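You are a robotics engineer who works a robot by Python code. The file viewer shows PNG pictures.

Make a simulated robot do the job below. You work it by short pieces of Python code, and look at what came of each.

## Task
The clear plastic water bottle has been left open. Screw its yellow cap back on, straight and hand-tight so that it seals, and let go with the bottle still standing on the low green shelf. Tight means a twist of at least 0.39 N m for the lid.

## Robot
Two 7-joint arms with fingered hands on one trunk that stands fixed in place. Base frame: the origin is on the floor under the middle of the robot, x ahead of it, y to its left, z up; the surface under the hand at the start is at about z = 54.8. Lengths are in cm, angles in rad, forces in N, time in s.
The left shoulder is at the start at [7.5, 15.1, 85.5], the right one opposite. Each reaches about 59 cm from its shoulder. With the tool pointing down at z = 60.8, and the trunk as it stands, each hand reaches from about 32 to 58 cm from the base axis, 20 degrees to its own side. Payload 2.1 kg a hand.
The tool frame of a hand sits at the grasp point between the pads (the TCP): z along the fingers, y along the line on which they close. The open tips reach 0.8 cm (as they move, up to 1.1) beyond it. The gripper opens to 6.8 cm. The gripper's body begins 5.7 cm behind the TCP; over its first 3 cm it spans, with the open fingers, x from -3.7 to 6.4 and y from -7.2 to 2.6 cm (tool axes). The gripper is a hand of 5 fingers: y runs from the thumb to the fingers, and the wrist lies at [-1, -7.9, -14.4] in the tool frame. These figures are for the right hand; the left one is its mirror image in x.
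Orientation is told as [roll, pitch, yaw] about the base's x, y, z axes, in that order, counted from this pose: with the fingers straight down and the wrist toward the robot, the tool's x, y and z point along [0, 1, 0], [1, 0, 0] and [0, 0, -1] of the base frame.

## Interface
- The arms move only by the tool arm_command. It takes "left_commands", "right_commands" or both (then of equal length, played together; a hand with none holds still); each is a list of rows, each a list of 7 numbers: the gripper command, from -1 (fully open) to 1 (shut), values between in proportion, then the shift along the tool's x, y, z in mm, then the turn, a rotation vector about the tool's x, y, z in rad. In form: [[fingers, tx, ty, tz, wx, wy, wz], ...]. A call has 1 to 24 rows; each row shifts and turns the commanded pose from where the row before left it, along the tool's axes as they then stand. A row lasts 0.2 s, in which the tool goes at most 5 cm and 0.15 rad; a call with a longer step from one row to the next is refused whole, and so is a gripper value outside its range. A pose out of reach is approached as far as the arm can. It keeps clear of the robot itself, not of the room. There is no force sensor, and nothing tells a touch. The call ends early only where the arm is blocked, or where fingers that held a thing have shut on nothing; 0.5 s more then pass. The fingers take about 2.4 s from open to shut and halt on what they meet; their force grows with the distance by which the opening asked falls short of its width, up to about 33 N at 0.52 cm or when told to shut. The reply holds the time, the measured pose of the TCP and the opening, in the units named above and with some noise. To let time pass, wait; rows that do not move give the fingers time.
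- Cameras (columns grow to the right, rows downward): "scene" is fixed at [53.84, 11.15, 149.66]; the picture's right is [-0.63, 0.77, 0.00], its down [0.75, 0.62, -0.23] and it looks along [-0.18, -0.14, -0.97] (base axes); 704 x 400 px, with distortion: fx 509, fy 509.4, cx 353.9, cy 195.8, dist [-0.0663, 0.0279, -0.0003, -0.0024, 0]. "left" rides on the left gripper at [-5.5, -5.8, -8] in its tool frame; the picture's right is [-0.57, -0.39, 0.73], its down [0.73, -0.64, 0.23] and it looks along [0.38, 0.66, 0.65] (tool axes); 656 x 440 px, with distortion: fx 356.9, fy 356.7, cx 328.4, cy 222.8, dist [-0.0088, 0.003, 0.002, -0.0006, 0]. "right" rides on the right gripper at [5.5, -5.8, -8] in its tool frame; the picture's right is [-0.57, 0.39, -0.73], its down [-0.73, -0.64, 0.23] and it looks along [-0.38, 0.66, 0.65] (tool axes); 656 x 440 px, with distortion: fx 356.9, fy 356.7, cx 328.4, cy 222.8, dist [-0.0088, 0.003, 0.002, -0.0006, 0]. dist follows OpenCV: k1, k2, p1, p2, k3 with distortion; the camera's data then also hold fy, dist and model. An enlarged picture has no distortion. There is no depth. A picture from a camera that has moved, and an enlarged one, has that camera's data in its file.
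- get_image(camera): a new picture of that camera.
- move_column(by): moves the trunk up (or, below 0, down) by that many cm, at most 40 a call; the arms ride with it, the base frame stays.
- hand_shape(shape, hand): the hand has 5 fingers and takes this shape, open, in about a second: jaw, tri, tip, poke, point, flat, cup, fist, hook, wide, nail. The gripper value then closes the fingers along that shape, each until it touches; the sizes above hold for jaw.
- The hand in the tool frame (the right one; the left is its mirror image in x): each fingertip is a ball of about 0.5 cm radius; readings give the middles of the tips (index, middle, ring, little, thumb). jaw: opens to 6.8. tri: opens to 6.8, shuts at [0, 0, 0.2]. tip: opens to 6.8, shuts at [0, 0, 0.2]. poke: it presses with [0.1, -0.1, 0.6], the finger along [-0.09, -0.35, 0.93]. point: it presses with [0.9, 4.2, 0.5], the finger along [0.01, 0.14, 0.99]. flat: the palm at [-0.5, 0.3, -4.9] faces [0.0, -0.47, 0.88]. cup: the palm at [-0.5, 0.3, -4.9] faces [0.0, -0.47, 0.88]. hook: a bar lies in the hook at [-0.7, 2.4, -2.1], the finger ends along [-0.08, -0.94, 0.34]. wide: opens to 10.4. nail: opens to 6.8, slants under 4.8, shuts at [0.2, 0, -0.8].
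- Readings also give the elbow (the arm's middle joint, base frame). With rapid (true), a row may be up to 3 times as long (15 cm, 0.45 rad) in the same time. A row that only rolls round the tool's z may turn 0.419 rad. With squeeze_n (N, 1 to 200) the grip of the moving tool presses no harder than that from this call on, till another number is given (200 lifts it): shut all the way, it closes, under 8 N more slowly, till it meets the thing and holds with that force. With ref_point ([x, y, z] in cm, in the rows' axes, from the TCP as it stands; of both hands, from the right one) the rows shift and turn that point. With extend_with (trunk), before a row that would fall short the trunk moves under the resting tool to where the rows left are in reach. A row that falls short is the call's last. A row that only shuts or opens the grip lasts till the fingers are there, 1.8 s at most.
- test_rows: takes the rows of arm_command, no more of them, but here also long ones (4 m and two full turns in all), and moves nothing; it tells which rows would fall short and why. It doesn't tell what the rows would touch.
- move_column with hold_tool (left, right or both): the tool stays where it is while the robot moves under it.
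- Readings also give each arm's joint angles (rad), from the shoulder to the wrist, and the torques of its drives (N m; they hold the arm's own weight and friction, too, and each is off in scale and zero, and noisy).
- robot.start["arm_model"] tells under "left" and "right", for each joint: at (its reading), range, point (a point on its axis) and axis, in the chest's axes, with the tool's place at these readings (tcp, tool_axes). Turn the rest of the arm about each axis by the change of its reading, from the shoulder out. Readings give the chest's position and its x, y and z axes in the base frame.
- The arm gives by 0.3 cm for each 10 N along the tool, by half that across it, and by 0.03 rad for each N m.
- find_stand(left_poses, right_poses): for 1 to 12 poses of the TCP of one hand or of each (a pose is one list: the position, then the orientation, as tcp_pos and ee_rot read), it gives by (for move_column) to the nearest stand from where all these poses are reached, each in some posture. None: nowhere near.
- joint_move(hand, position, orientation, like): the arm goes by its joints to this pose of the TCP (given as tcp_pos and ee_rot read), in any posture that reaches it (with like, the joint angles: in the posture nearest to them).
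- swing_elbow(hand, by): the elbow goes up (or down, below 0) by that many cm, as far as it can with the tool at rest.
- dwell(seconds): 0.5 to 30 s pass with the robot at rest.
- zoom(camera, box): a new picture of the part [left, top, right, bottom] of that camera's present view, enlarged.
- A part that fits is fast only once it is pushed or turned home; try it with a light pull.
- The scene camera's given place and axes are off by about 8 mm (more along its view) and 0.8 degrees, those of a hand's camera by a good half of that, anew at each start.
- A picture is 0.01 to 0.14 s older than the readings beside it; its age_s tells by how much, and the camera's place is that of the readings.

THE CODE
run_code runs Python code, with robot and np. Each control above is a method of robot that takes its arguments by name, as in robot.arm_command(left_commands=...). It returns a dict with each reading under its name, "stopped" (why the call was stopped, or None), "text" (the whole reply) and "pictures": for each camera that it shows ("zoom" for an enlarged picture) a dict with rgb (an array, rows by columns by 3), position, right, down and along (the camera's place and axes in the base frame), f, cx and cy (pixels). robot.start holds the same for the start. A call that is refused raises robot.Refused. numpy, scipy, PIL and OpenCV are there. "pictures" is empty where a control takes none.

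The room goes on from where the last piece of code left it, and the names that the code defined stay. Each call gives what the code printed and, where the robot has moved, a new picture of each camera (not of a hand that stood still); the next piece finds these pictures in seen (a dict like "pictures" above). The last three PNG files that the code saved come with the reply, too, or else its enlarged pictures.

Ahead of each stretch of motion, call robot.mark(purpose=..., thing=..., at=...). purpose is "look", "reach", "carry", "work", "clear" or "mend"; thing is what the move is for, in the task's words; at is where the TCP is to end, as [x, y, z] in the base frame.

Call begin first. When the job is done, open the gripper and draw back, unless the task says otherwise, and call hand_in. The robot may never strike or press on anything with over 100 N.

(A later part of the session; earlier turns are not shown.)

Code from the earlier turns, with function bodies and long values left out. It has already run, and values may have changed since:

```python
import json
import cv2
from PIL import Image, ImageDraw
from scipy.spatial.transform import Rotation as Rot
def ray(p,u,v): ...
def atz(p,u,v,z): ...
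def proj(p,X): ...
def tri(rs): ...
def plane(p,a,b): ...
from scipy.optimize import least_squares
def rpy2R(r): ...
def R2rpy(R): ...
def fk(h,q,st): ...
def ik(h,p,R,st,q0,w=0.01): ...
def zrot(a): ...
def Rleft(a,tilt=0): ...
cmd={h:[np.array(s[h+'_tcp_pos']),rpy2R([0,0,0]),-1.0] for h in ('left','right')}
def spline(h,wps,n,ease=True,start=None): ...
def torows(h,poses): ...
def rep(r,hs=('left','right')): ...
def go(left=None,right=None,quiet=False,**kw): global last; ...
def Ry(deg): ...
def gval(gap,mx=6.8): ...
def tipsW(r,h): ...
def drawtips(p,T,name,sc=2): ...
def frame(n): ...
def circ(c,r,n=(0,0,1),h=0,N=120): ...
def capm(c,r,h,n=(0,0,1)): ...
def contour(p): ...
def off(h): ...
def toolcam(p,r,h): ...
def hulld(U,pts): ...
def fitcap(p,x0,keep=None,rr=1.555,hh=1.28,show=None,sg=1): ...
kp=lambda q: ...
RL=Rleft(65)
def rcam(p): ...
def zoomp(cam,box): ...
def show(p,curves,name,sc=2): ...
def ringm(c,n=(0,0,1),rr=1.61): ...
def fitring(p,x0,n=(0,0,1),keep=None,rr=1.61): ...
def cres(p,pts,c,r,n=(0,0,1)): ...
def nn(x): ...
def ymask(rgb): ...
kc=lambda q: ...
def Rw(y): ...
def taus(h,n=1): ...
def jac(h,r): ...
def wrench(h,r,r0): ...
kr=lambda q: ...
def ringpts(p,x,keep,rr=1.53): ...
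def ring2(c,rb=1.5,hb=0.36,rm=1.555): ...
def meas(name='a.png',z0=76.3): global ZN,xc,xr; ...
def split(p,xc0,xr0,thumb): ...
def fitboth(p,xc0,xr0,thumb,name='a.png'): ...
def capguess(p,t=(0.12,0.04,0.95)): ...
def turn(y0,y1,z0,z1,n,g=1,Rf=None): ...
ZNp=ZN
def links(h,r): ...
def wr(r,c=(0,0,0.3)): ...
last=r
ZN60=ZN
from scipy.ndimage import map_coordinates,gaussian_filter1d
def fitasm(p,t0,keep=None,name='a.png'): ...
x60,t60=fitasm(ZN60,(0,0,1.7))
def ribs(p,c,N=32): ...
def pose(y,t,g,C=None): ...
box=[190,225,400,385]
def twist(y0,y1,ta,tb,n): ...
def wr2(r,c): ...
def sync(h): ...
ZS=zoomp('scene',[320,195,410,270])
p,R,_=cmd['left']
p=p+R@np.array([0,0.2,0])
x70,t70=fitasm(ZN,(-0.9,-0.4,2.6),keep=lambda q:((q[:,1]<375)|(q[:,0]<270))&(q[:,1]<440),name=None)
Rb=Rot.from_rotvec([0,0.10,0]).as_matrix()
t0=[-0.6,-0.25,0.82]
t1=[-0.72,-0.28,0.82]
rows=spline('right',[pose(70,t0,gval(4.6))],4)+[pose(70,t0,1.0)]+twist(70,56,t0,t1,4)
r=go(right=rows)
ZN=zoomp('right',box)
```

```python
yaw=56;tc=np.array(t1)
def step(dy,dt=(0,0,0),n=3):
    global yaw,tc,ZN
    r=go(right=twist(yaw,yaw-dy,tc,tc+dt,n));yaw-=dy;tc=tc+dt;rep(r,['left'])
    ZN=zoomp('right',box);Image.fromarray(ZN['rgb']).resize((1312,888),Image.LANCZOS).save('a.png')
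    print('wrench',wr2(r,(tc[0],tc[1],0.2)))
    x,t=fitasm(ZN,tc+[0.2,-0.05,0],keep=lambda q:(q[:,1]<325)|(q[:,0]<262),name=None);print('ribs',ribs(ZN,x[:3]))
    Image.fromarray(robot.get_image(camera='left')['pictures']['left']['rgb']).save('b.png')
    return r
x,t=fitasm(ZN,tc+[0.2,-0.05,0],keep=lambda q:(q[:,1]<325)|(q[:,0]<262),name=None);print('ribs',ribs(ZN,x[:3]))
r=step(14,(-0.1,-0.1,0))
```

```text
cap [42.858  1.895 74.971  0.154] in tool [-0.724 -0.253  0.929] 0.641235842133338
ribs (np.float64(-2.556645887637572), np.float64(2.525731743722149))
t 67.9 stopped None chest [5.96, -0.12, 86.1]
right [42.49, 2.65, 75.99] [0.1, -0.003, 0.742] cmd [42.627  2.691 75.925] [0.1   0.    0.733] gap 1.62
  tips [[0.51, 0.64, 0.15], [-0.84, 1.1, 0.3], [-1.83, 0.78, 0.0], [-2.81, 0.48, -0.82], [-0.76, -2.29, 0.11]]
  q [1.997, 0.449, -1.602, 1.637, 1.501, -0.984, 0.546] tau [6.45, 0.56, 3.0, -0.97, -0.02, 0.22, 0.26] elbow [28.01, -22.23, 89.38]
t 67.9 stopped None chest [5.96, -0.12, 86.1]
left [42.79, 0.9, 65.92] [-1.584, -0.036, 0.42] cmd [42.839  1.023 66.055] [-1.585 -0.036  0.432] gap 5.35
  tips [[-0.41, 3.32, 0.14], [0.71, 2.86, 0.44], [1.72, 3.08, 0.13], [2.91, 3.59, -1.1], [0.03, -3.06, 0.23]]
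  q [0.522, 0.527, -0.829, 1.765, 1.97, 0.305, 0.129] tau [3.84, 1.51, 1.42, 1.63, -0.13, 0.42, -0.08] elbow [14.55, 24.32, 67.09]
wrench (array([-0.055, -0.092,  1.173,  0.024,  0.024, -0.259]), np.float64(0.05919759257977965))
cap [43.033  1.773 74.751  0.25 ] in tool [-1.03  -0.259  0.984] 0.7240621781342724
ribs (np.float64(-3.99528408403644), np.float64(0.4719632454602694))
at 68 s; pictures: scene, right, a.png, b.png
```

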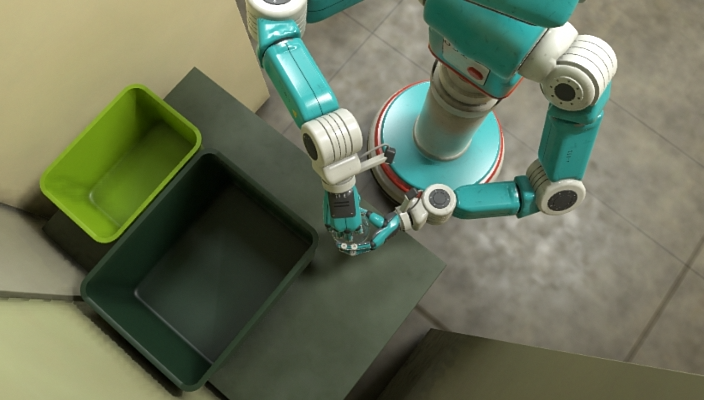

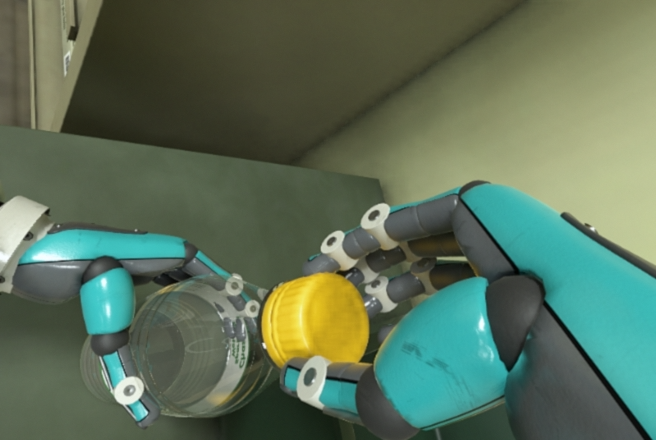

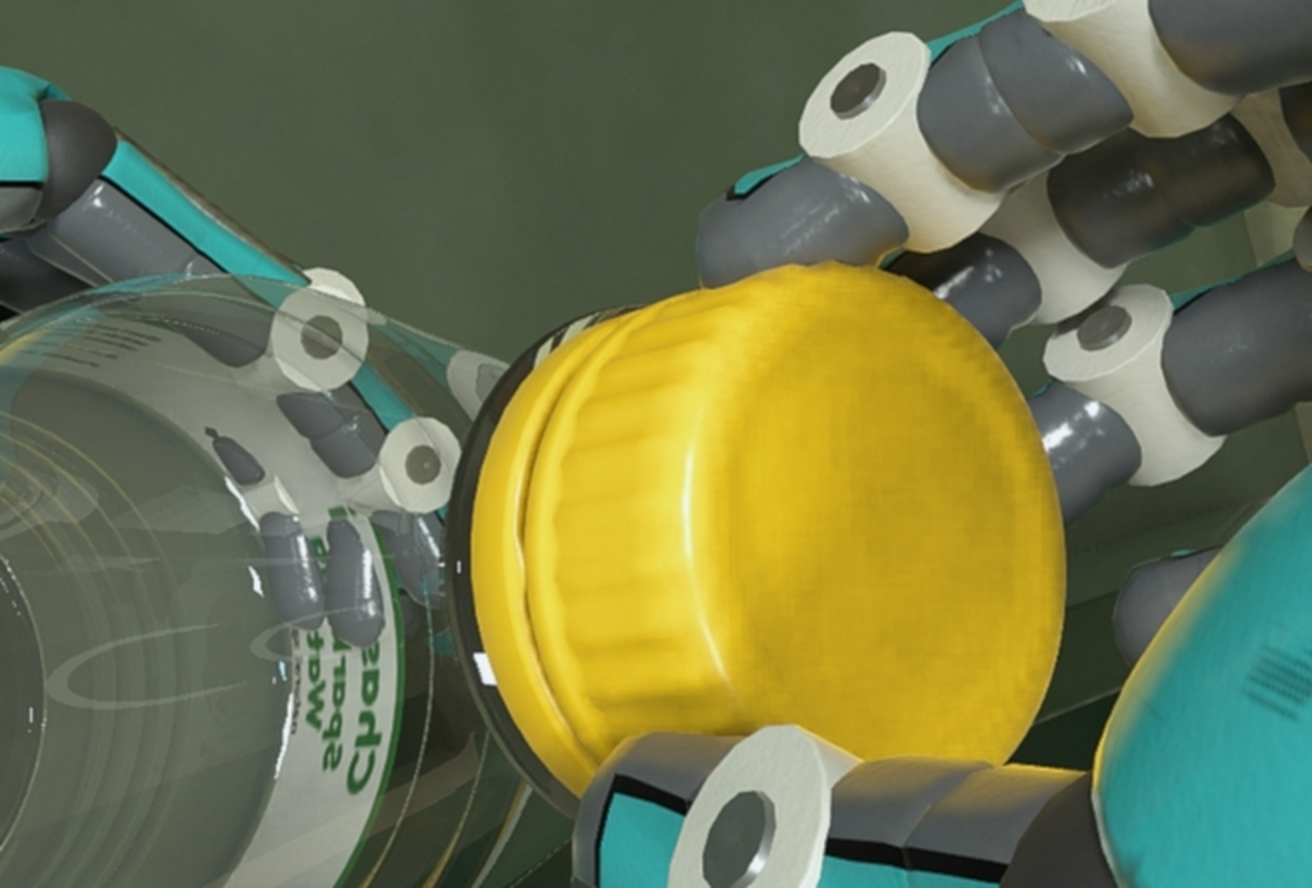

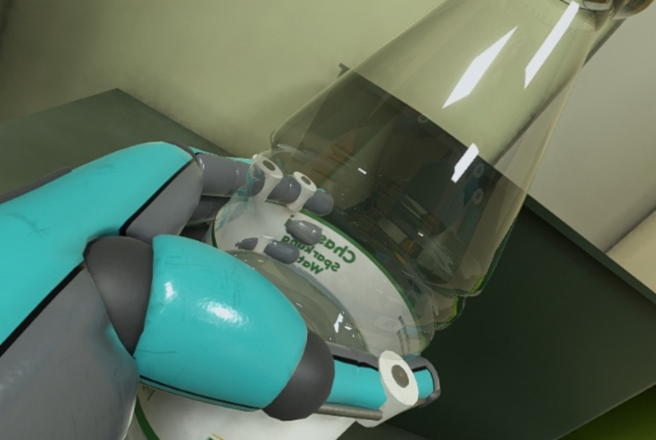

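```python
r=step(13,(-0.15,-0.03,0))
```

```text
t 69.0 stopped None chest [5.97, -0.12, 86.05]
right [42.69, 2.9, 75.89] [0.104, -0.003, 0.521] cmd [42.766  2.862 75.94 ] [0.1   0.    0.506] gap 1.62
  tips [[0.51, 0.52, 0.16], [-0.69, 1.21, 0.34], [-1.76, 0.88, 0.07], [-2.81, 0.48, -0.82], [-1.32, -2.33, 0.03]]
  q [2.063, 0.419, -1.676, 1.691, 1.367, -1.016, 0.901] tau [6.92, -0.03, 2.99, -1.18, -0.25, 0.15, 0.27] elbow [27.93, -21.87, 90.43]
t 69.0 stopped None chest [5.97, -0.12, 86.05]
left [42.81, 0.89, 65.93] [-1.584, -0.034, 0.422] cmd [42.839  1.023 66.055] [-1.585 -0.036  0.432] gap 5.49
  tips [[-0.37, 3.51, 0.21], [0.74, 2.87, 0.41], [1.72, 3.08, 0.13], [2.85, 3.79, -1.26], [0.03, -3.06, 0.23]]
  q [0.527, 0.529, -0.833, 1.766, 1.983, 0.309, 0.122] tau [3.69, 1.12, 0.95, 1.76, -0.19, 0.38, -0.15] elbow [14.62, 24.56, 66.8]
wrench (array([ 0.627,  0.273,  1.622, -0.019, -0.002, -0.308]), np.float64(0.05778429687953356))
cap [43.167  1.724 74.754  0.39 ] in tool [-1.393 -0.211  1.039] 0.9491348899414049
ribs (np.float64(-3.5761796812771953), np.float64(1.3180105750333388))
at 69 s; pictures: scene, right, a.png, b.png
```

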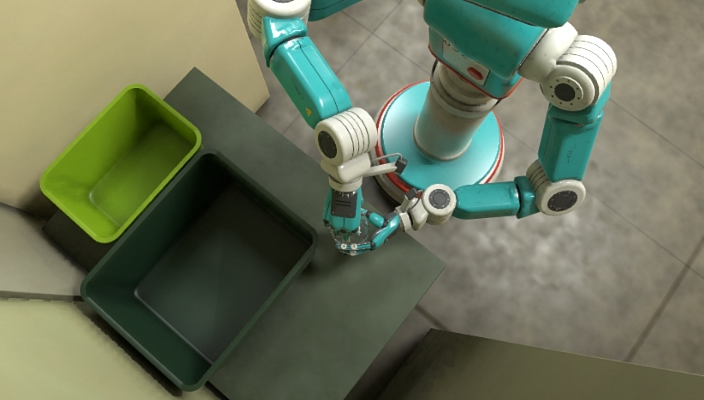

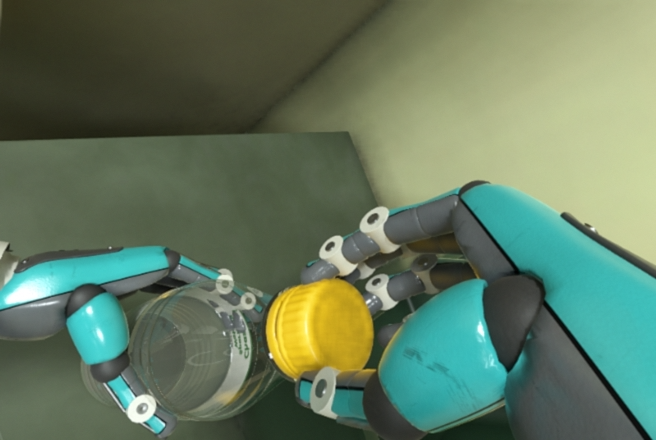

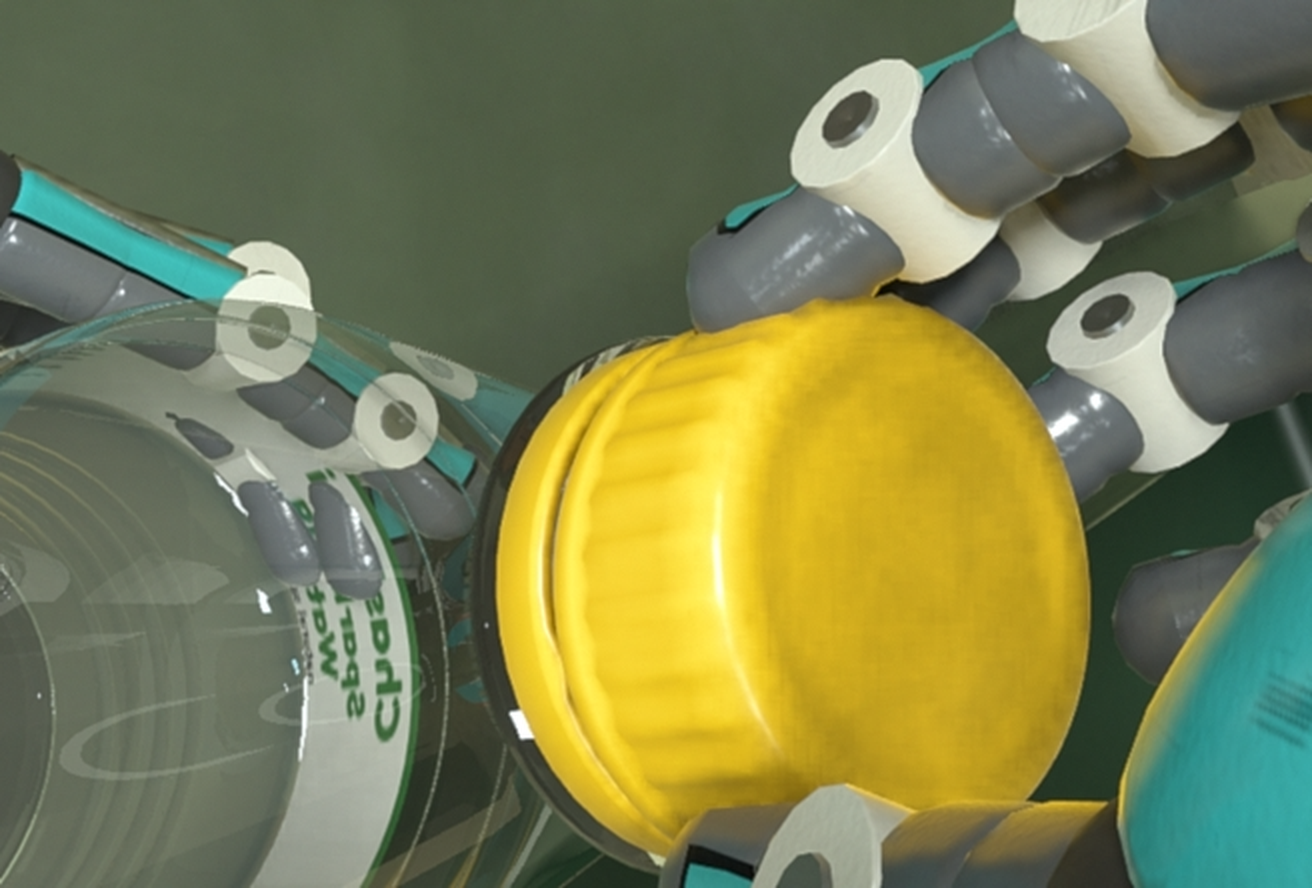

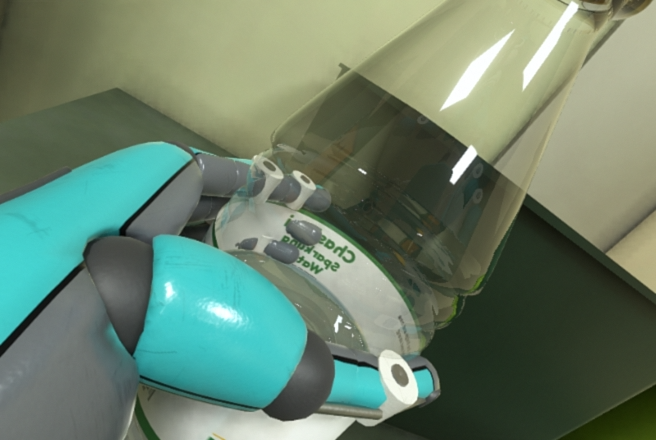

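```python
r=step(12,(0.0,0.0,0))
```

```text
t 70.1 stopped None chest [5.97, -0.11, 86.05]
right [42.81, 2.88, 75.89] [0.107, -0.007, 0.31] cmd [42.969  2.856 75.94 ] [0.1   0.    0.297] gap 1.57
  tips [[0.35, 0.23, 0.12], [-0.74, 0.95, 0.18], [-1.87, 0.98, 0.0], [-2.81, 0.48, -0.82], [-1.83, -2.17, -0.18]]
  q [2.086, 0.379, -1.696, 1.717, 1.257, -1.11, 1.19] tau [6.79, 1.4, 2.61, -1.1, -0.31, -0.26, 0.28] elbow [28.21, -20.64, 90.74]
t 70.1 stopped None chest [5.97, -0.11, 86.05]
left [42.75, 0.88, 65.96] [-1.586, -0.034, 0.419] cmd [42.839  1.023 66.055] [-1.585 -0.036  0.432] gap 5.45
  tips [[-0.35, 3.54, 0.37], [0.74, 2.87, 0.41], [1.72, 3.08, 0.13], [2.71, 3.71, -1.32], [0.03, -3.06, 0.23]]
  q [0.529, 0.529, -0.834, 1.766, 1.984, 0.309, 0.119] tau [3.27, 2.07, 1.32, 1.3, -0.14, 0.58, -0.1] elbow [14.62, 24.56, 66.8]
wrench (array([-0.06 , -1.892,  1.8  ,  0.009, -0.01 , -0.363]), np.float64(0.057330358445449925))
cap [43.691  1.197 74.349  0.711] in tool [-2.043  0.102  1.353] 0.6529596761420862
ribs (np.float64(-2.5204472285545774), np.float64(2.0934889592947483))
at 70 s; pictures: scene, right, a.png, b.png
```

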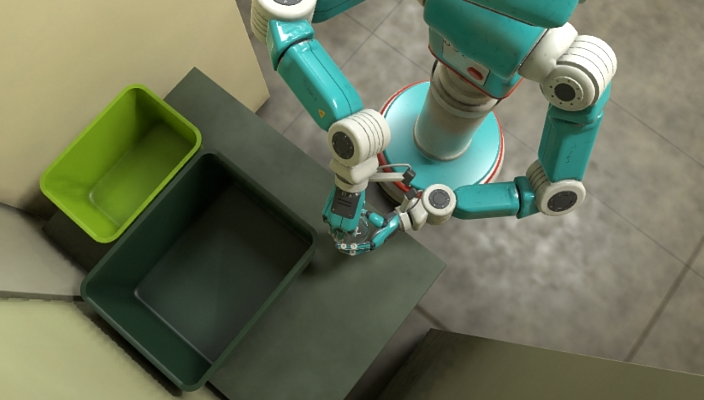

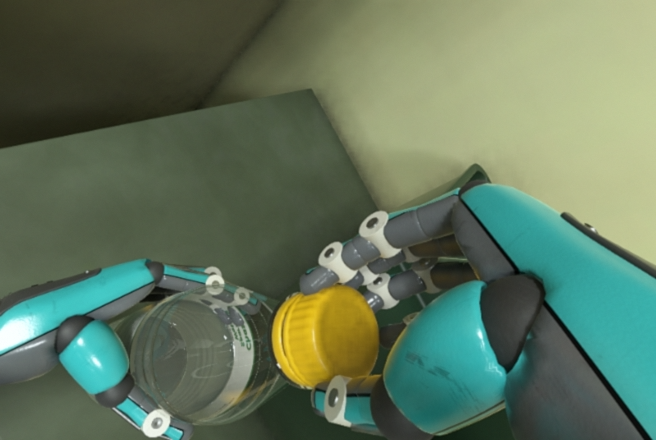

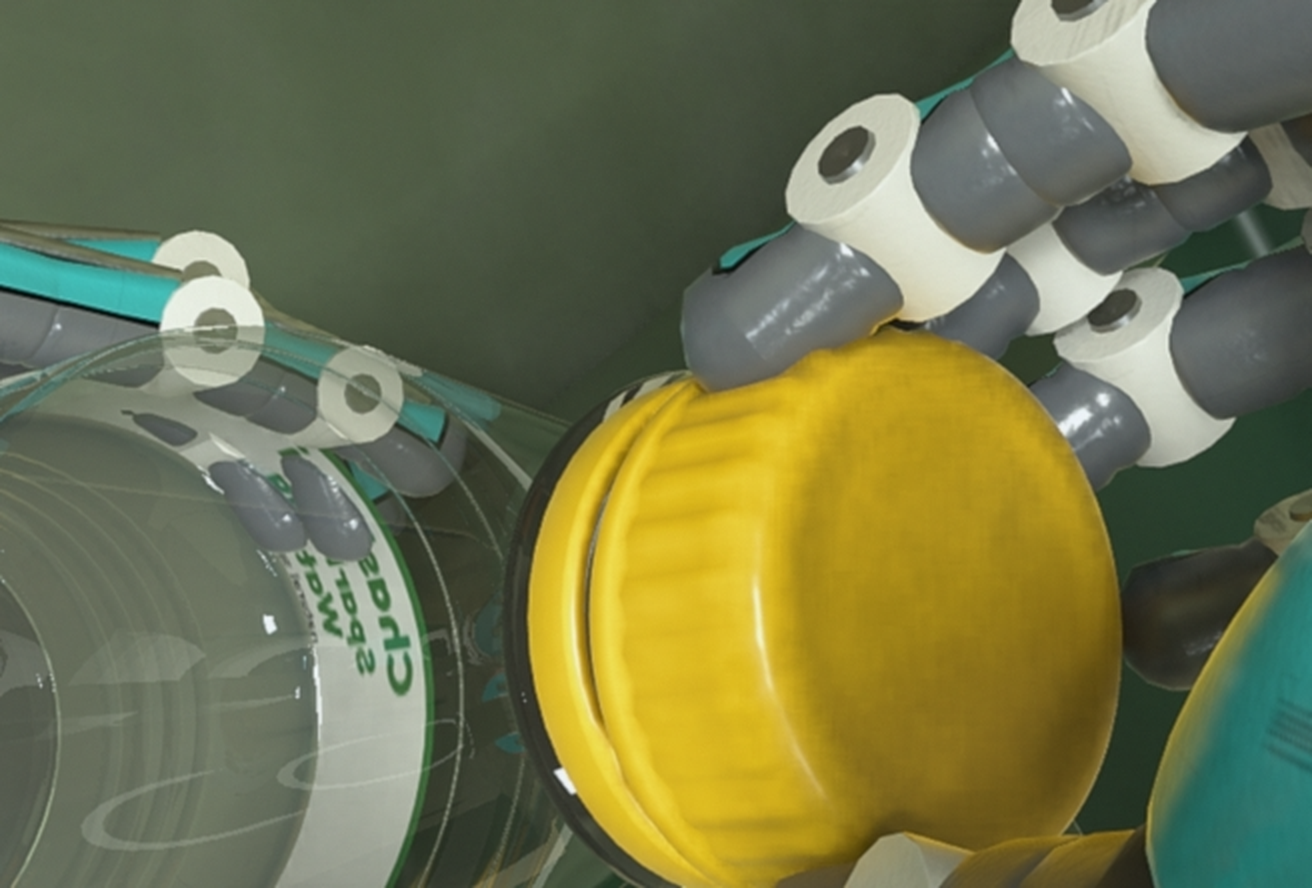

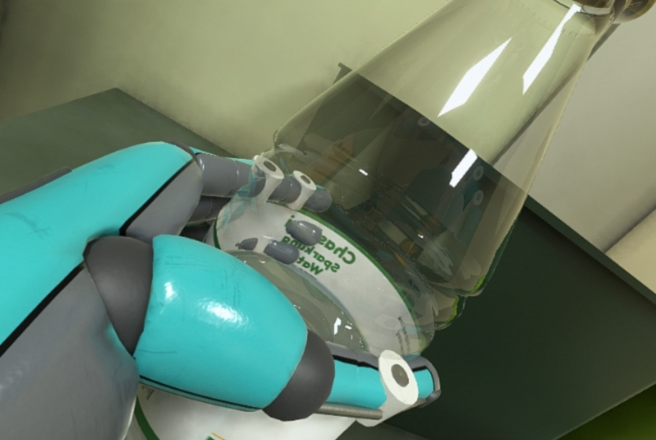

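```python
box=[200,245,410,405]
def step(dy,dt=(0,0,0),n=3,beta=None,**kw):
    global yaw,tc,ZN,Rb
    b0=Rot.from_matrix(Rb).as_rotvec()[1];b1=b0 if beta is None else beta;rows=[]
    for a in np.arange(1,n+1)/n:
        Rb=Rot.from_rotvec([0,b0+(b1-b0)*a,0]).as_matrix();rows.append(pose(yaw-dy*a,tc+np.array(dt)*a,1.0))
    r=go(right=rows,**kw);yaw-=dy;tc=tc+dt;rep(r,['left'])
    ZN=zoomp('right',box);Image.fromarray(ZN['rgb']).resize((1312,888),Image.LANCZOS).save('a.png')
    print('wrench',wr2(r,(-1.3,-0.6,0.2)))
    Lp=robot.get_image(camera='left')['pictures']['left'];Image.fromarray(Lp['rgb']).save('b.png');hist.append((r,ZN,Lp))
    return r
hist=[(last,ZN,robot.get_image(camera='left')['pictures']['left'])]
r=step(8,(0.1,0,0),squeeze_n=24)
```

```text
t 71.0 stopped None chest [5.95, -0.1, 86.05]
right [42.98, 2.88, 75.91] [0.102, -0.008, 0.17] cmd [43.118  2.729 75.93 ] [0.1   0.    0.157] gap 1.09
  tips [[0.46, 0.31, 0.13], [-0.55, 1.19, 0.31], [-1.8, 1.25, -0.01], [-2.9, 0.55, -0.76], [-1.62, -2.07, -0.09]]
  q [2.1, 0.344, -1.707, 1.719, 1.213, -1.194, 1.354] tau [6.02, 2.06, 2.28, -1.95, -0.42, -0.3, 0.24] elbow [28.01, -19.81, 91.13]
t 71.0 stopped None chest [5.95, -0.1, 86.05]
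left [42.99, 0.95, 65.95] [-1.584, -0.034, 0.419] cmd [42.839  1.023 66.055] [-1.585 -0.036  0.432] gap 5.5
  tips [[-0.32, 3.48, 0.31], [0.74, 2.87, 0.41], [1.71, 2.94, 0.06], [2.83, 3.8, -1.26], [-0.07, -3.04, 0.27]]
  q [0.534, 0.529, -0.836, 1.763, 1.988, 0.309, 0.117] tau [2.54, 2.15, 0.81, 1.27, -0.05, 0.27, -0.05] elbow [14.57, 24.53, 67.14]
wrench (array([ 2.311, -1.8  , -0.12 ,  0.04 ,  0.041, -0.315]), np.float64(0.05619185651252804))
at 71 s; pictures: scene, right, a.png, b.png
```

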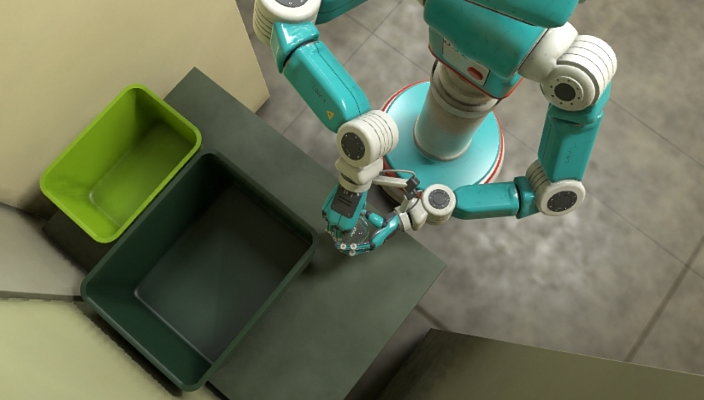

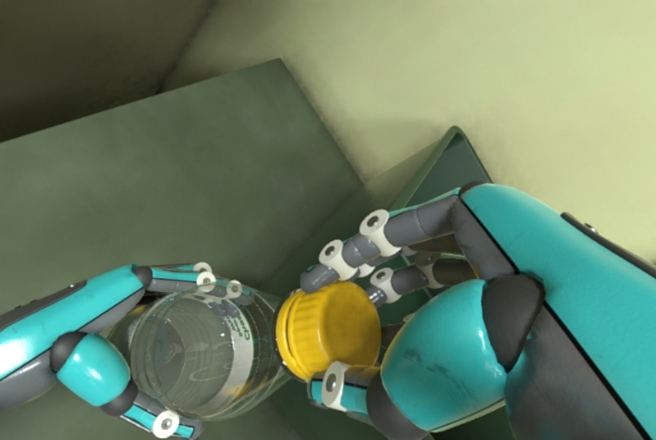

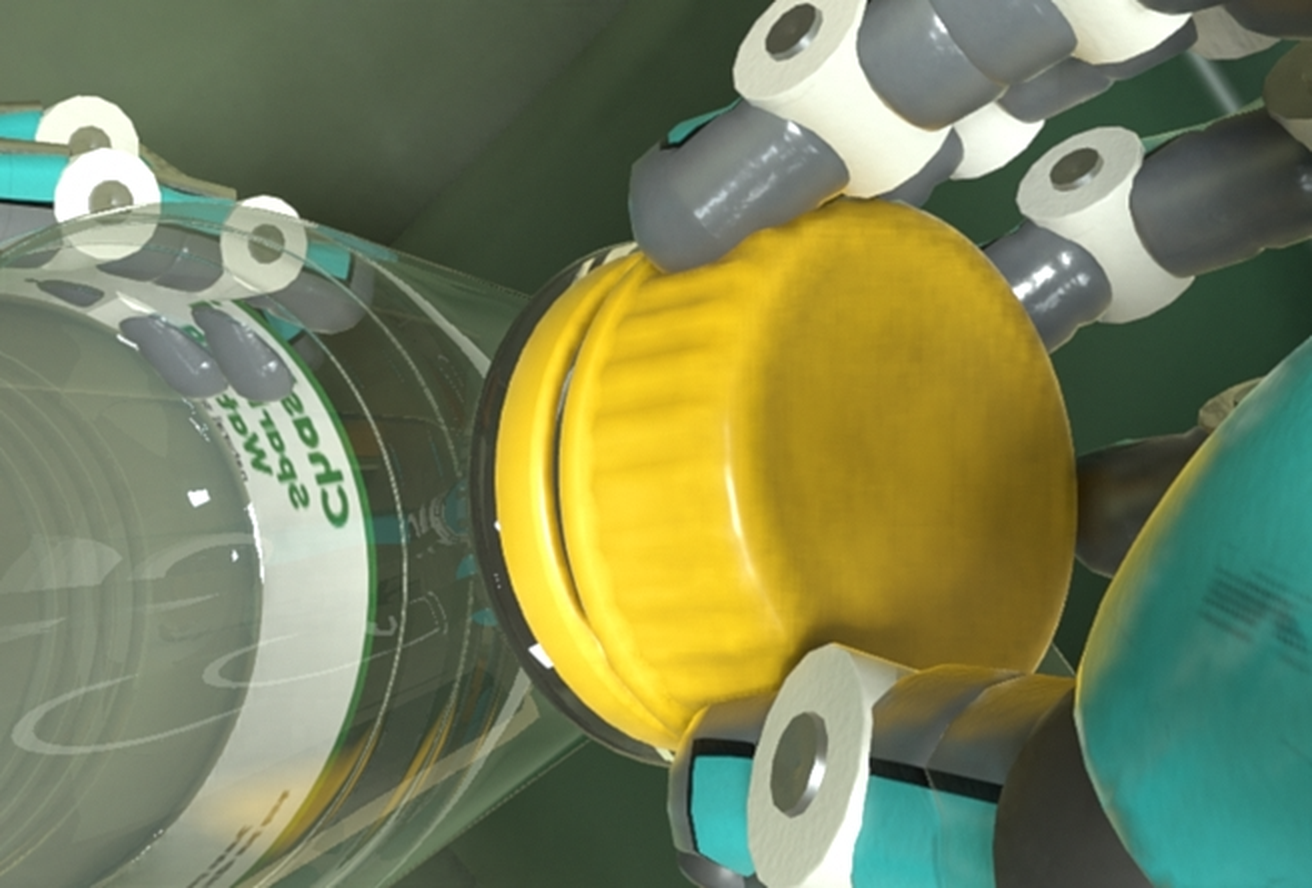

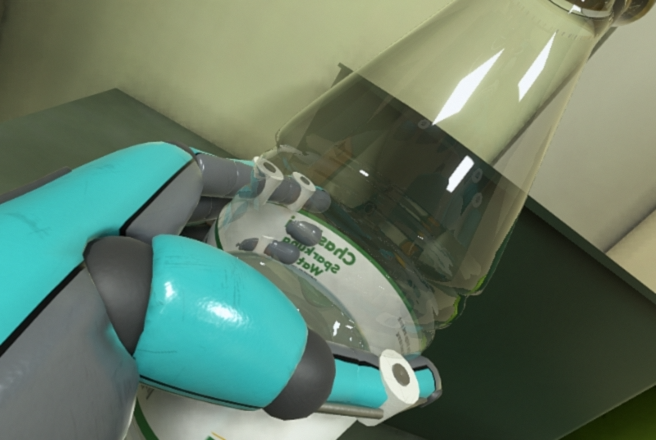

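```python
import os,glob
fs=sorted(glob.glob('*_zoom.png'));print(fs[-22:])
print(Image.open(fs[-1]).info)
```

```text
[]
Traceback (most recent call last):
  File "code51", line 4, in <module>
    print(Image.open(fs[-1]).info)
                     ~~^^^^
IndexError: list index out of range
at 71 s; pictures: none, as the robot has not moved
```

```python
print(sorted(os.listdir('.')))
def fitasm2(p,c0,keep,gap=0.19,name=None):
    q=contour(p)[::2];q=q[keep(q)]
    def M(x):
        n=nn(x[3:5]);return np.r_[capm(x[:3],1.555,1.28,n),circ(x[:3],1.535,n,-gap-0.36),circ(x[:3],1.555,n,-gap-0.08)]
    f=lambda x:np.r_[hulld(proj(p,M(x)),q)+0.3]
    g=lambda x:f(np.r_[x,0,0])
    o=least_squares(g,c0,loss='soft_l1');o=least_squares(f,np.r_[o.x,0,0],loss='cauchy',f_scale=0.7);x=o.x
    if name: show(p,[M(x)],name)
    print(x,np.median(abs(o.fun)));return x
def unwrap(p,x,A):
    a,b,n=frame(nn(x[3:5]));hs=np.linspace(1.1,-0.6,120)
    P=x[:3]+hs[:,None,None]*n+1.54*(np.cos(np.radians(A))[None,:,None]*a+np.sin(np.radians(A))[None,:,None]*b)
    U=proj(p,P.reshape(-1,3));I=map_coordinates(p['rgb'][...,1].astype(float),[U[:,1],U[:,0]],order=1).reshape(len(hs),-1)
    return np.clip(128+(I-gaussian_filter1d(I,60,axis=1))*9,0,255).astype('uint8')
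k0=lambda q:((q[:,0]<335)&(q[:,1]<425))|((q[:,0]>455)&(q[:,1]<405))
k1=lambda q:((q[:,0]<312)&(q[:,1]<350))|((q[:,0]>435)&(q[:,1]<328)&(q[:,0]<541))
A=np.arange(85,225,0.1)
xs=[fitasm2(hist[0][1],[43,1.7,75.0],k0,name='b.png'),fitasm2(hist[1][1],[43,1.7,75.0],k1,name='c.png'),fitasm2(ZN60,x60[:3],lambda q:q[:,0]>0),fitasm2(ZNp,[42.4,1.8,75.0],lambda q:q[:,1]<385)]
im=np.concatenate([unwrap(p,x,A) for p,x in zip((hist[0][1],hist[1][1],ZN60,ZNp),xs)])
Image.fromarray(im).resize((1400,960)).save('a.png')
```

```text
['.link', '.mark', '.new', '.shown', 'a.png', 'b.png', 'c.png', 'now.json', 'pics', 'printed.txt']
[43.107  1.513 74.881 -0.087  0.058] 0.693822714421725
[43.229  1.352 74.823 -0.074 -0.1  ] 1.0404890109581515
[42.505  1.761 75.166  0.009  0.006] 0.4138461120733609
[42.352  1.766 75.001 -0.058  0.022] 0.49468045278255773
at 71 s; pictures: b.png, c.png, a.png
```

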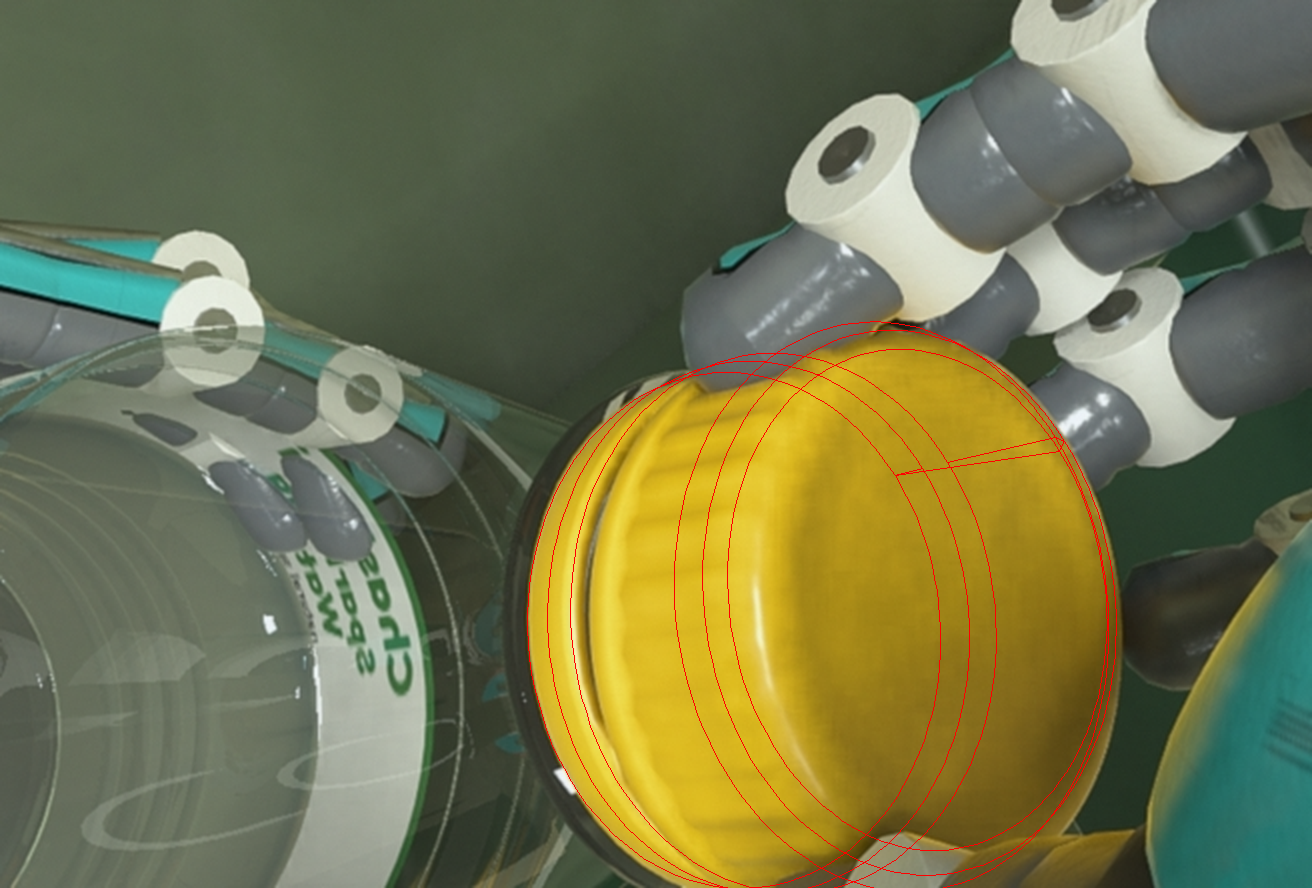

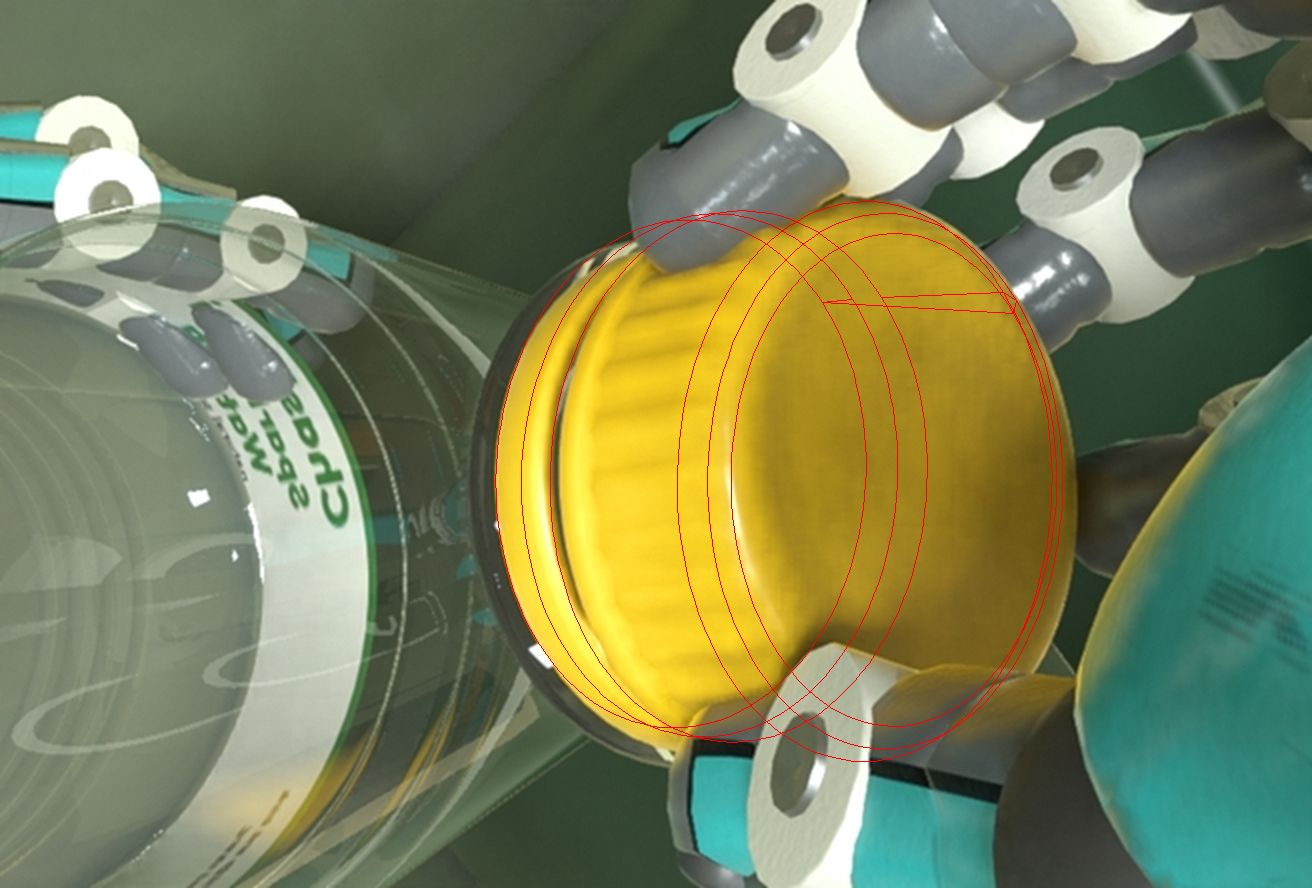

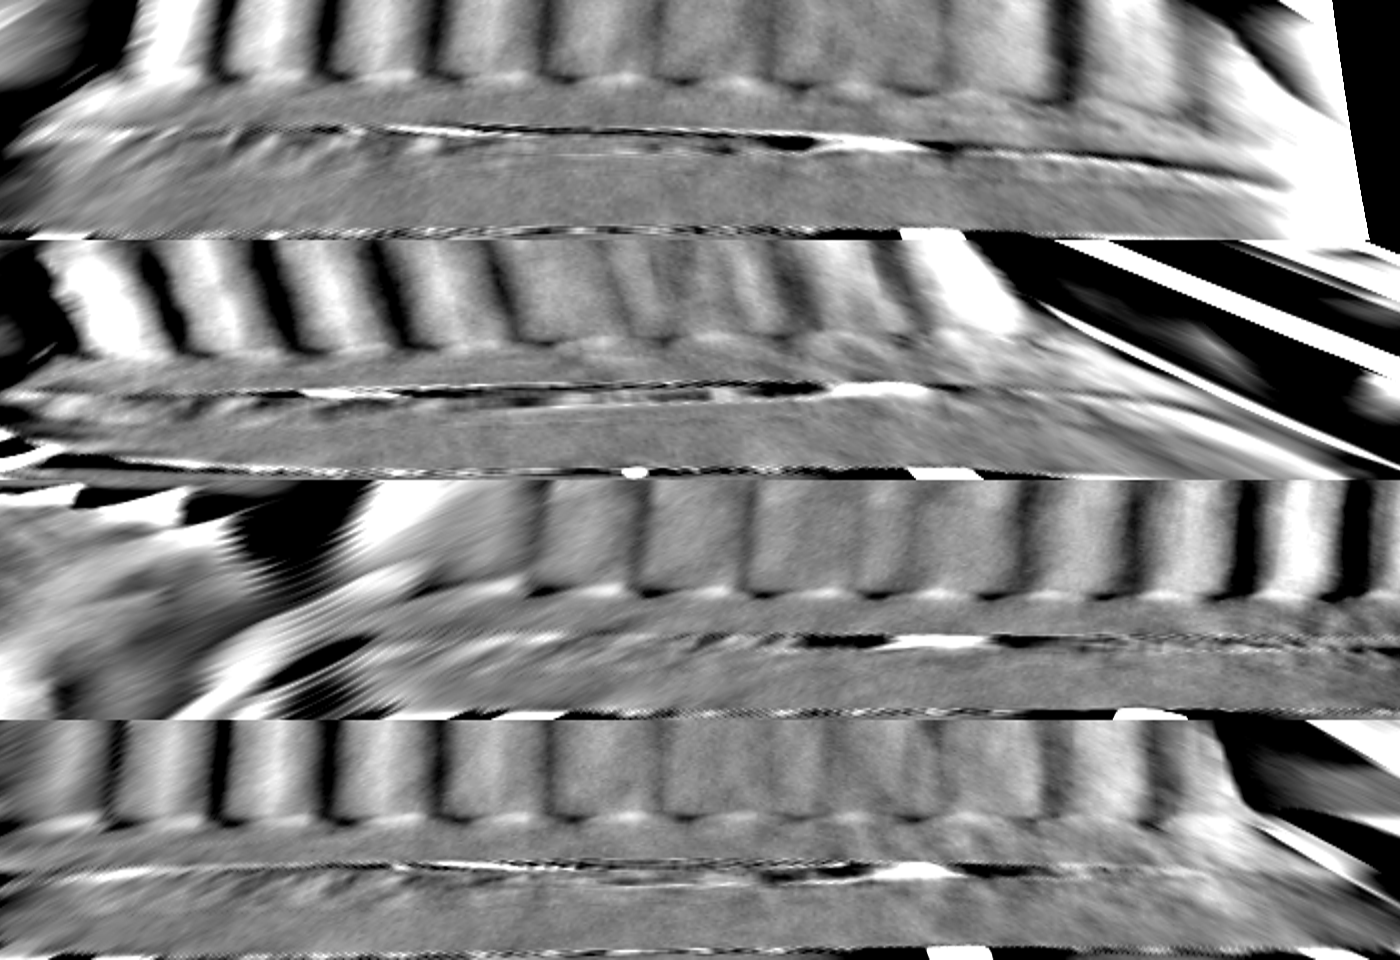

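```python
fs=sorted(glob.glob('pics/*zoom*.png'));print(fs[-24:])
print(Image.open(fs[-1]).info)
```

```text
['pics/069_zoom.png', 'pics/071_zoom.png', 'pics/072_zoom.png', 'pics/074_zoom.png', 'pics/077_zoom.png', 'pics/080_zoom.png', 'pics/083_zoom.png', 'pics/087_zoom.png', 'pics/091_zoom.png', 'pics/095_zoom.png', 'pics/100_zoom.png', 'pics/104_zoom.png', 'pics/107_zoom.png', 'pics/111_zoom.png', 'pics/112_zoom.png', 'pics/116_zoom.png', 'pics/117_zoom.png', 'pics/121_zoom.png', 'pics/124_zoom.png', 'pics/127_zoom.png', 'pics/131_zoom.png', 'pics/135_zoom.png', 'pics/139_zoom.png', 'pics/144_zoom.png']
{}
at 71 s; pictures: none, as the robot has not moved
```

```python
im=Image.open(fs[-1]);im.load();print(im.text, sorted(os.listdir('pics'))[-6:])
th=[Image.open(f).convert('RGB').resize((218,148)) for f in fs[-24:]]
M=Image.new('RGB',(218*6,148*4))
for i,t in enumerate(th):
    ImageDraw.Draw(t).text((3,3),fs[-24:][i][5:8],fill='red');M.paste(t,(218*(i%6),148*(i//6)))
M.save('a.png')
```

```text
{} ['146_left.json', '146_left.png', '146_right.json', '146_right.png', '146_scene.json', '146_scene.png']
at 71 s; pictures: a.png
```

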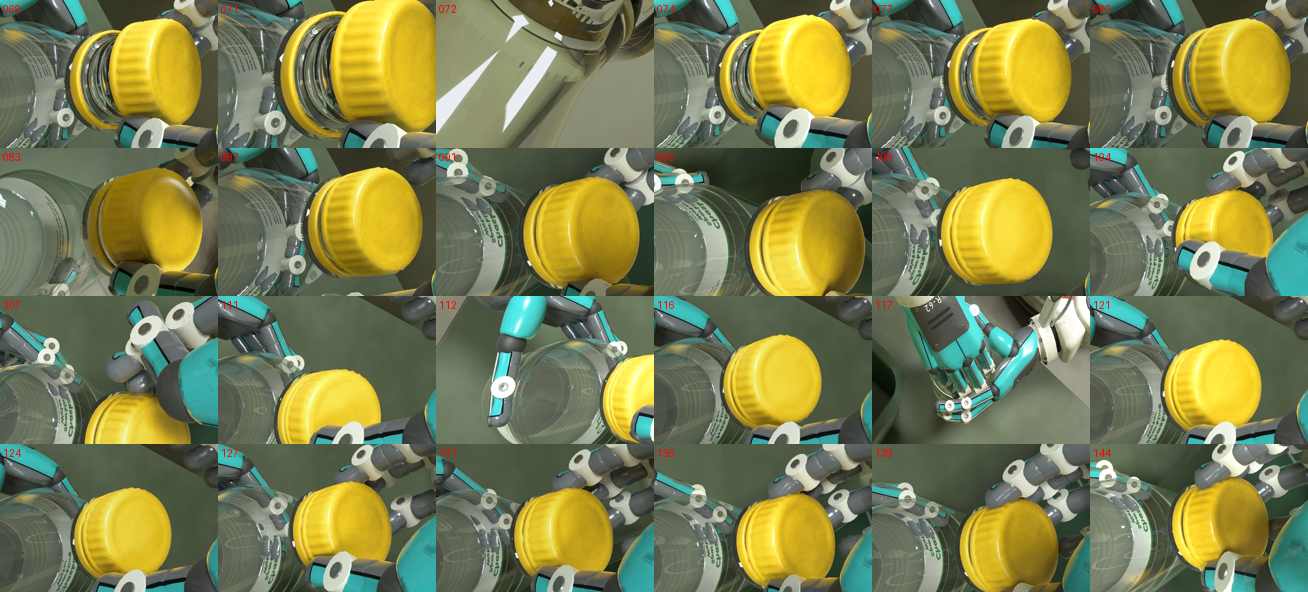

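```python
def loadp(n):
    p=json.load(open(f'pics/{n:03d}_zoom.json'));p={k:(np.array(v) if isinstance(v,list) else v) for k,v in p.items()}
    p['rgb']=np.array(Image.open(f'pics/{n:03d}_zoom.png').convert('RGB'));return p
def ymask(rgb):
    a=rgb.astype(float);m=((a[...,0]-a[...,2])>0.27*(a[...,0]+a[...,2]))&(a[...,0]>a[...,1])&(a[...,0]>95)&(a[...,0]-a[...,2]>60)
    return cv2.morphologyEx(m.astype('uint8'),cv2.MORPH_OPEN,np.ones((5,5),'uint8'))>0
def fit3(p,c0=None,name=None,gap=0.19):
    v,u=np.nonzero(ymask(p['rgb']));m=cv2.morphologyEx(ymask(p['rgb']).astype('uint8'),cv2.MORPH_CLOSE,np.ones((11,11),'uint8'))
    cs,_=cv2.findContours(m,cv2.RETR_EXTERNAL,cv2.CHAIN_APPROX_NONE);q=max(cs,key=cv2.contourArea)[::2,0].astype(float);q=q[q[:,1]<440]
    M=lambda x:np.r_[capm(x,1.555,1.28),circ(x,1.535,h=-gap-0.36),circ(x,1.555,h=-gap-0.08)]
    f=lambda x:hulld(proj(p,M(x)),q)+0.3
    c=atz(p,(q[:,0].min()+q[:,0].max())/2,q[q[:,0]<q[:,0].min()+3,1].mean(),75.45)-[0,0,0.4]
    for sc in (4,2,0.8): o=least_squares(f,c,loss='cauchy',f_scale=sc);c=o.x
    if name: show(p,[M(c)],name)
    return np.r_[c,0,0],np.median(abs(o.fun))
def unwrap(p,x,A):
    hs=np.linspace(0.6,-0.4,110)
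    P=x[:3]+hs[:,None,None]*np.array([0,0,1])+1.54*np.stack([np.cos(np.radians(A)),np.sin(np.radians(A)),0*A],1)[None]
    U=proj(p,P.reshape(-1,3));I=map_coordinates(p['rgb'][...,1].astype(float),[U[:,1],U[:,0]],order=1).reshape(len(hs),-1)
    return np.clip(128+(I-gaussian_filter1d(I,60,axis=1))*7+(I-np.median(I))*0.8,0,255).astype('uint8')
A=np.arange(110,240,0.1);U=[]
for n_ in (91,100,124,127,131,135,139,144):
    p=loadp(n_);x,e=fit3(p,name='b.png');print(n_,x,e);U.append(unwrap(p,x,A))
Image.fromarray(np.concatenate(U)).save('a.png')
```

```text
91 [42.287  1.79  75.069  0.     0.   ] 1.509176478443851
100 [42.485  1.754 75.192  0.     0.   ] 0.4414976743737384
124 [42.801  1.984 75.178  0.     0.   ] 0.4393083321595583
127 [42.868  1.904 74.971  0.     0.   ] 1.200093934145957
131 [42.911  1.762 74.88   0.     0.   ] 1.4490714400391085
135 [42.888  1.79  75.012  0.     0.   ] 2.0334333971286016
139 [42.957  1.548 75.05   0.     0.   ] 1.9665010850023805
144 [43.105  1.352 74.97   0.     0.   ] 1.978651350298651
at 71 s; pictures: b.png, a.png
```

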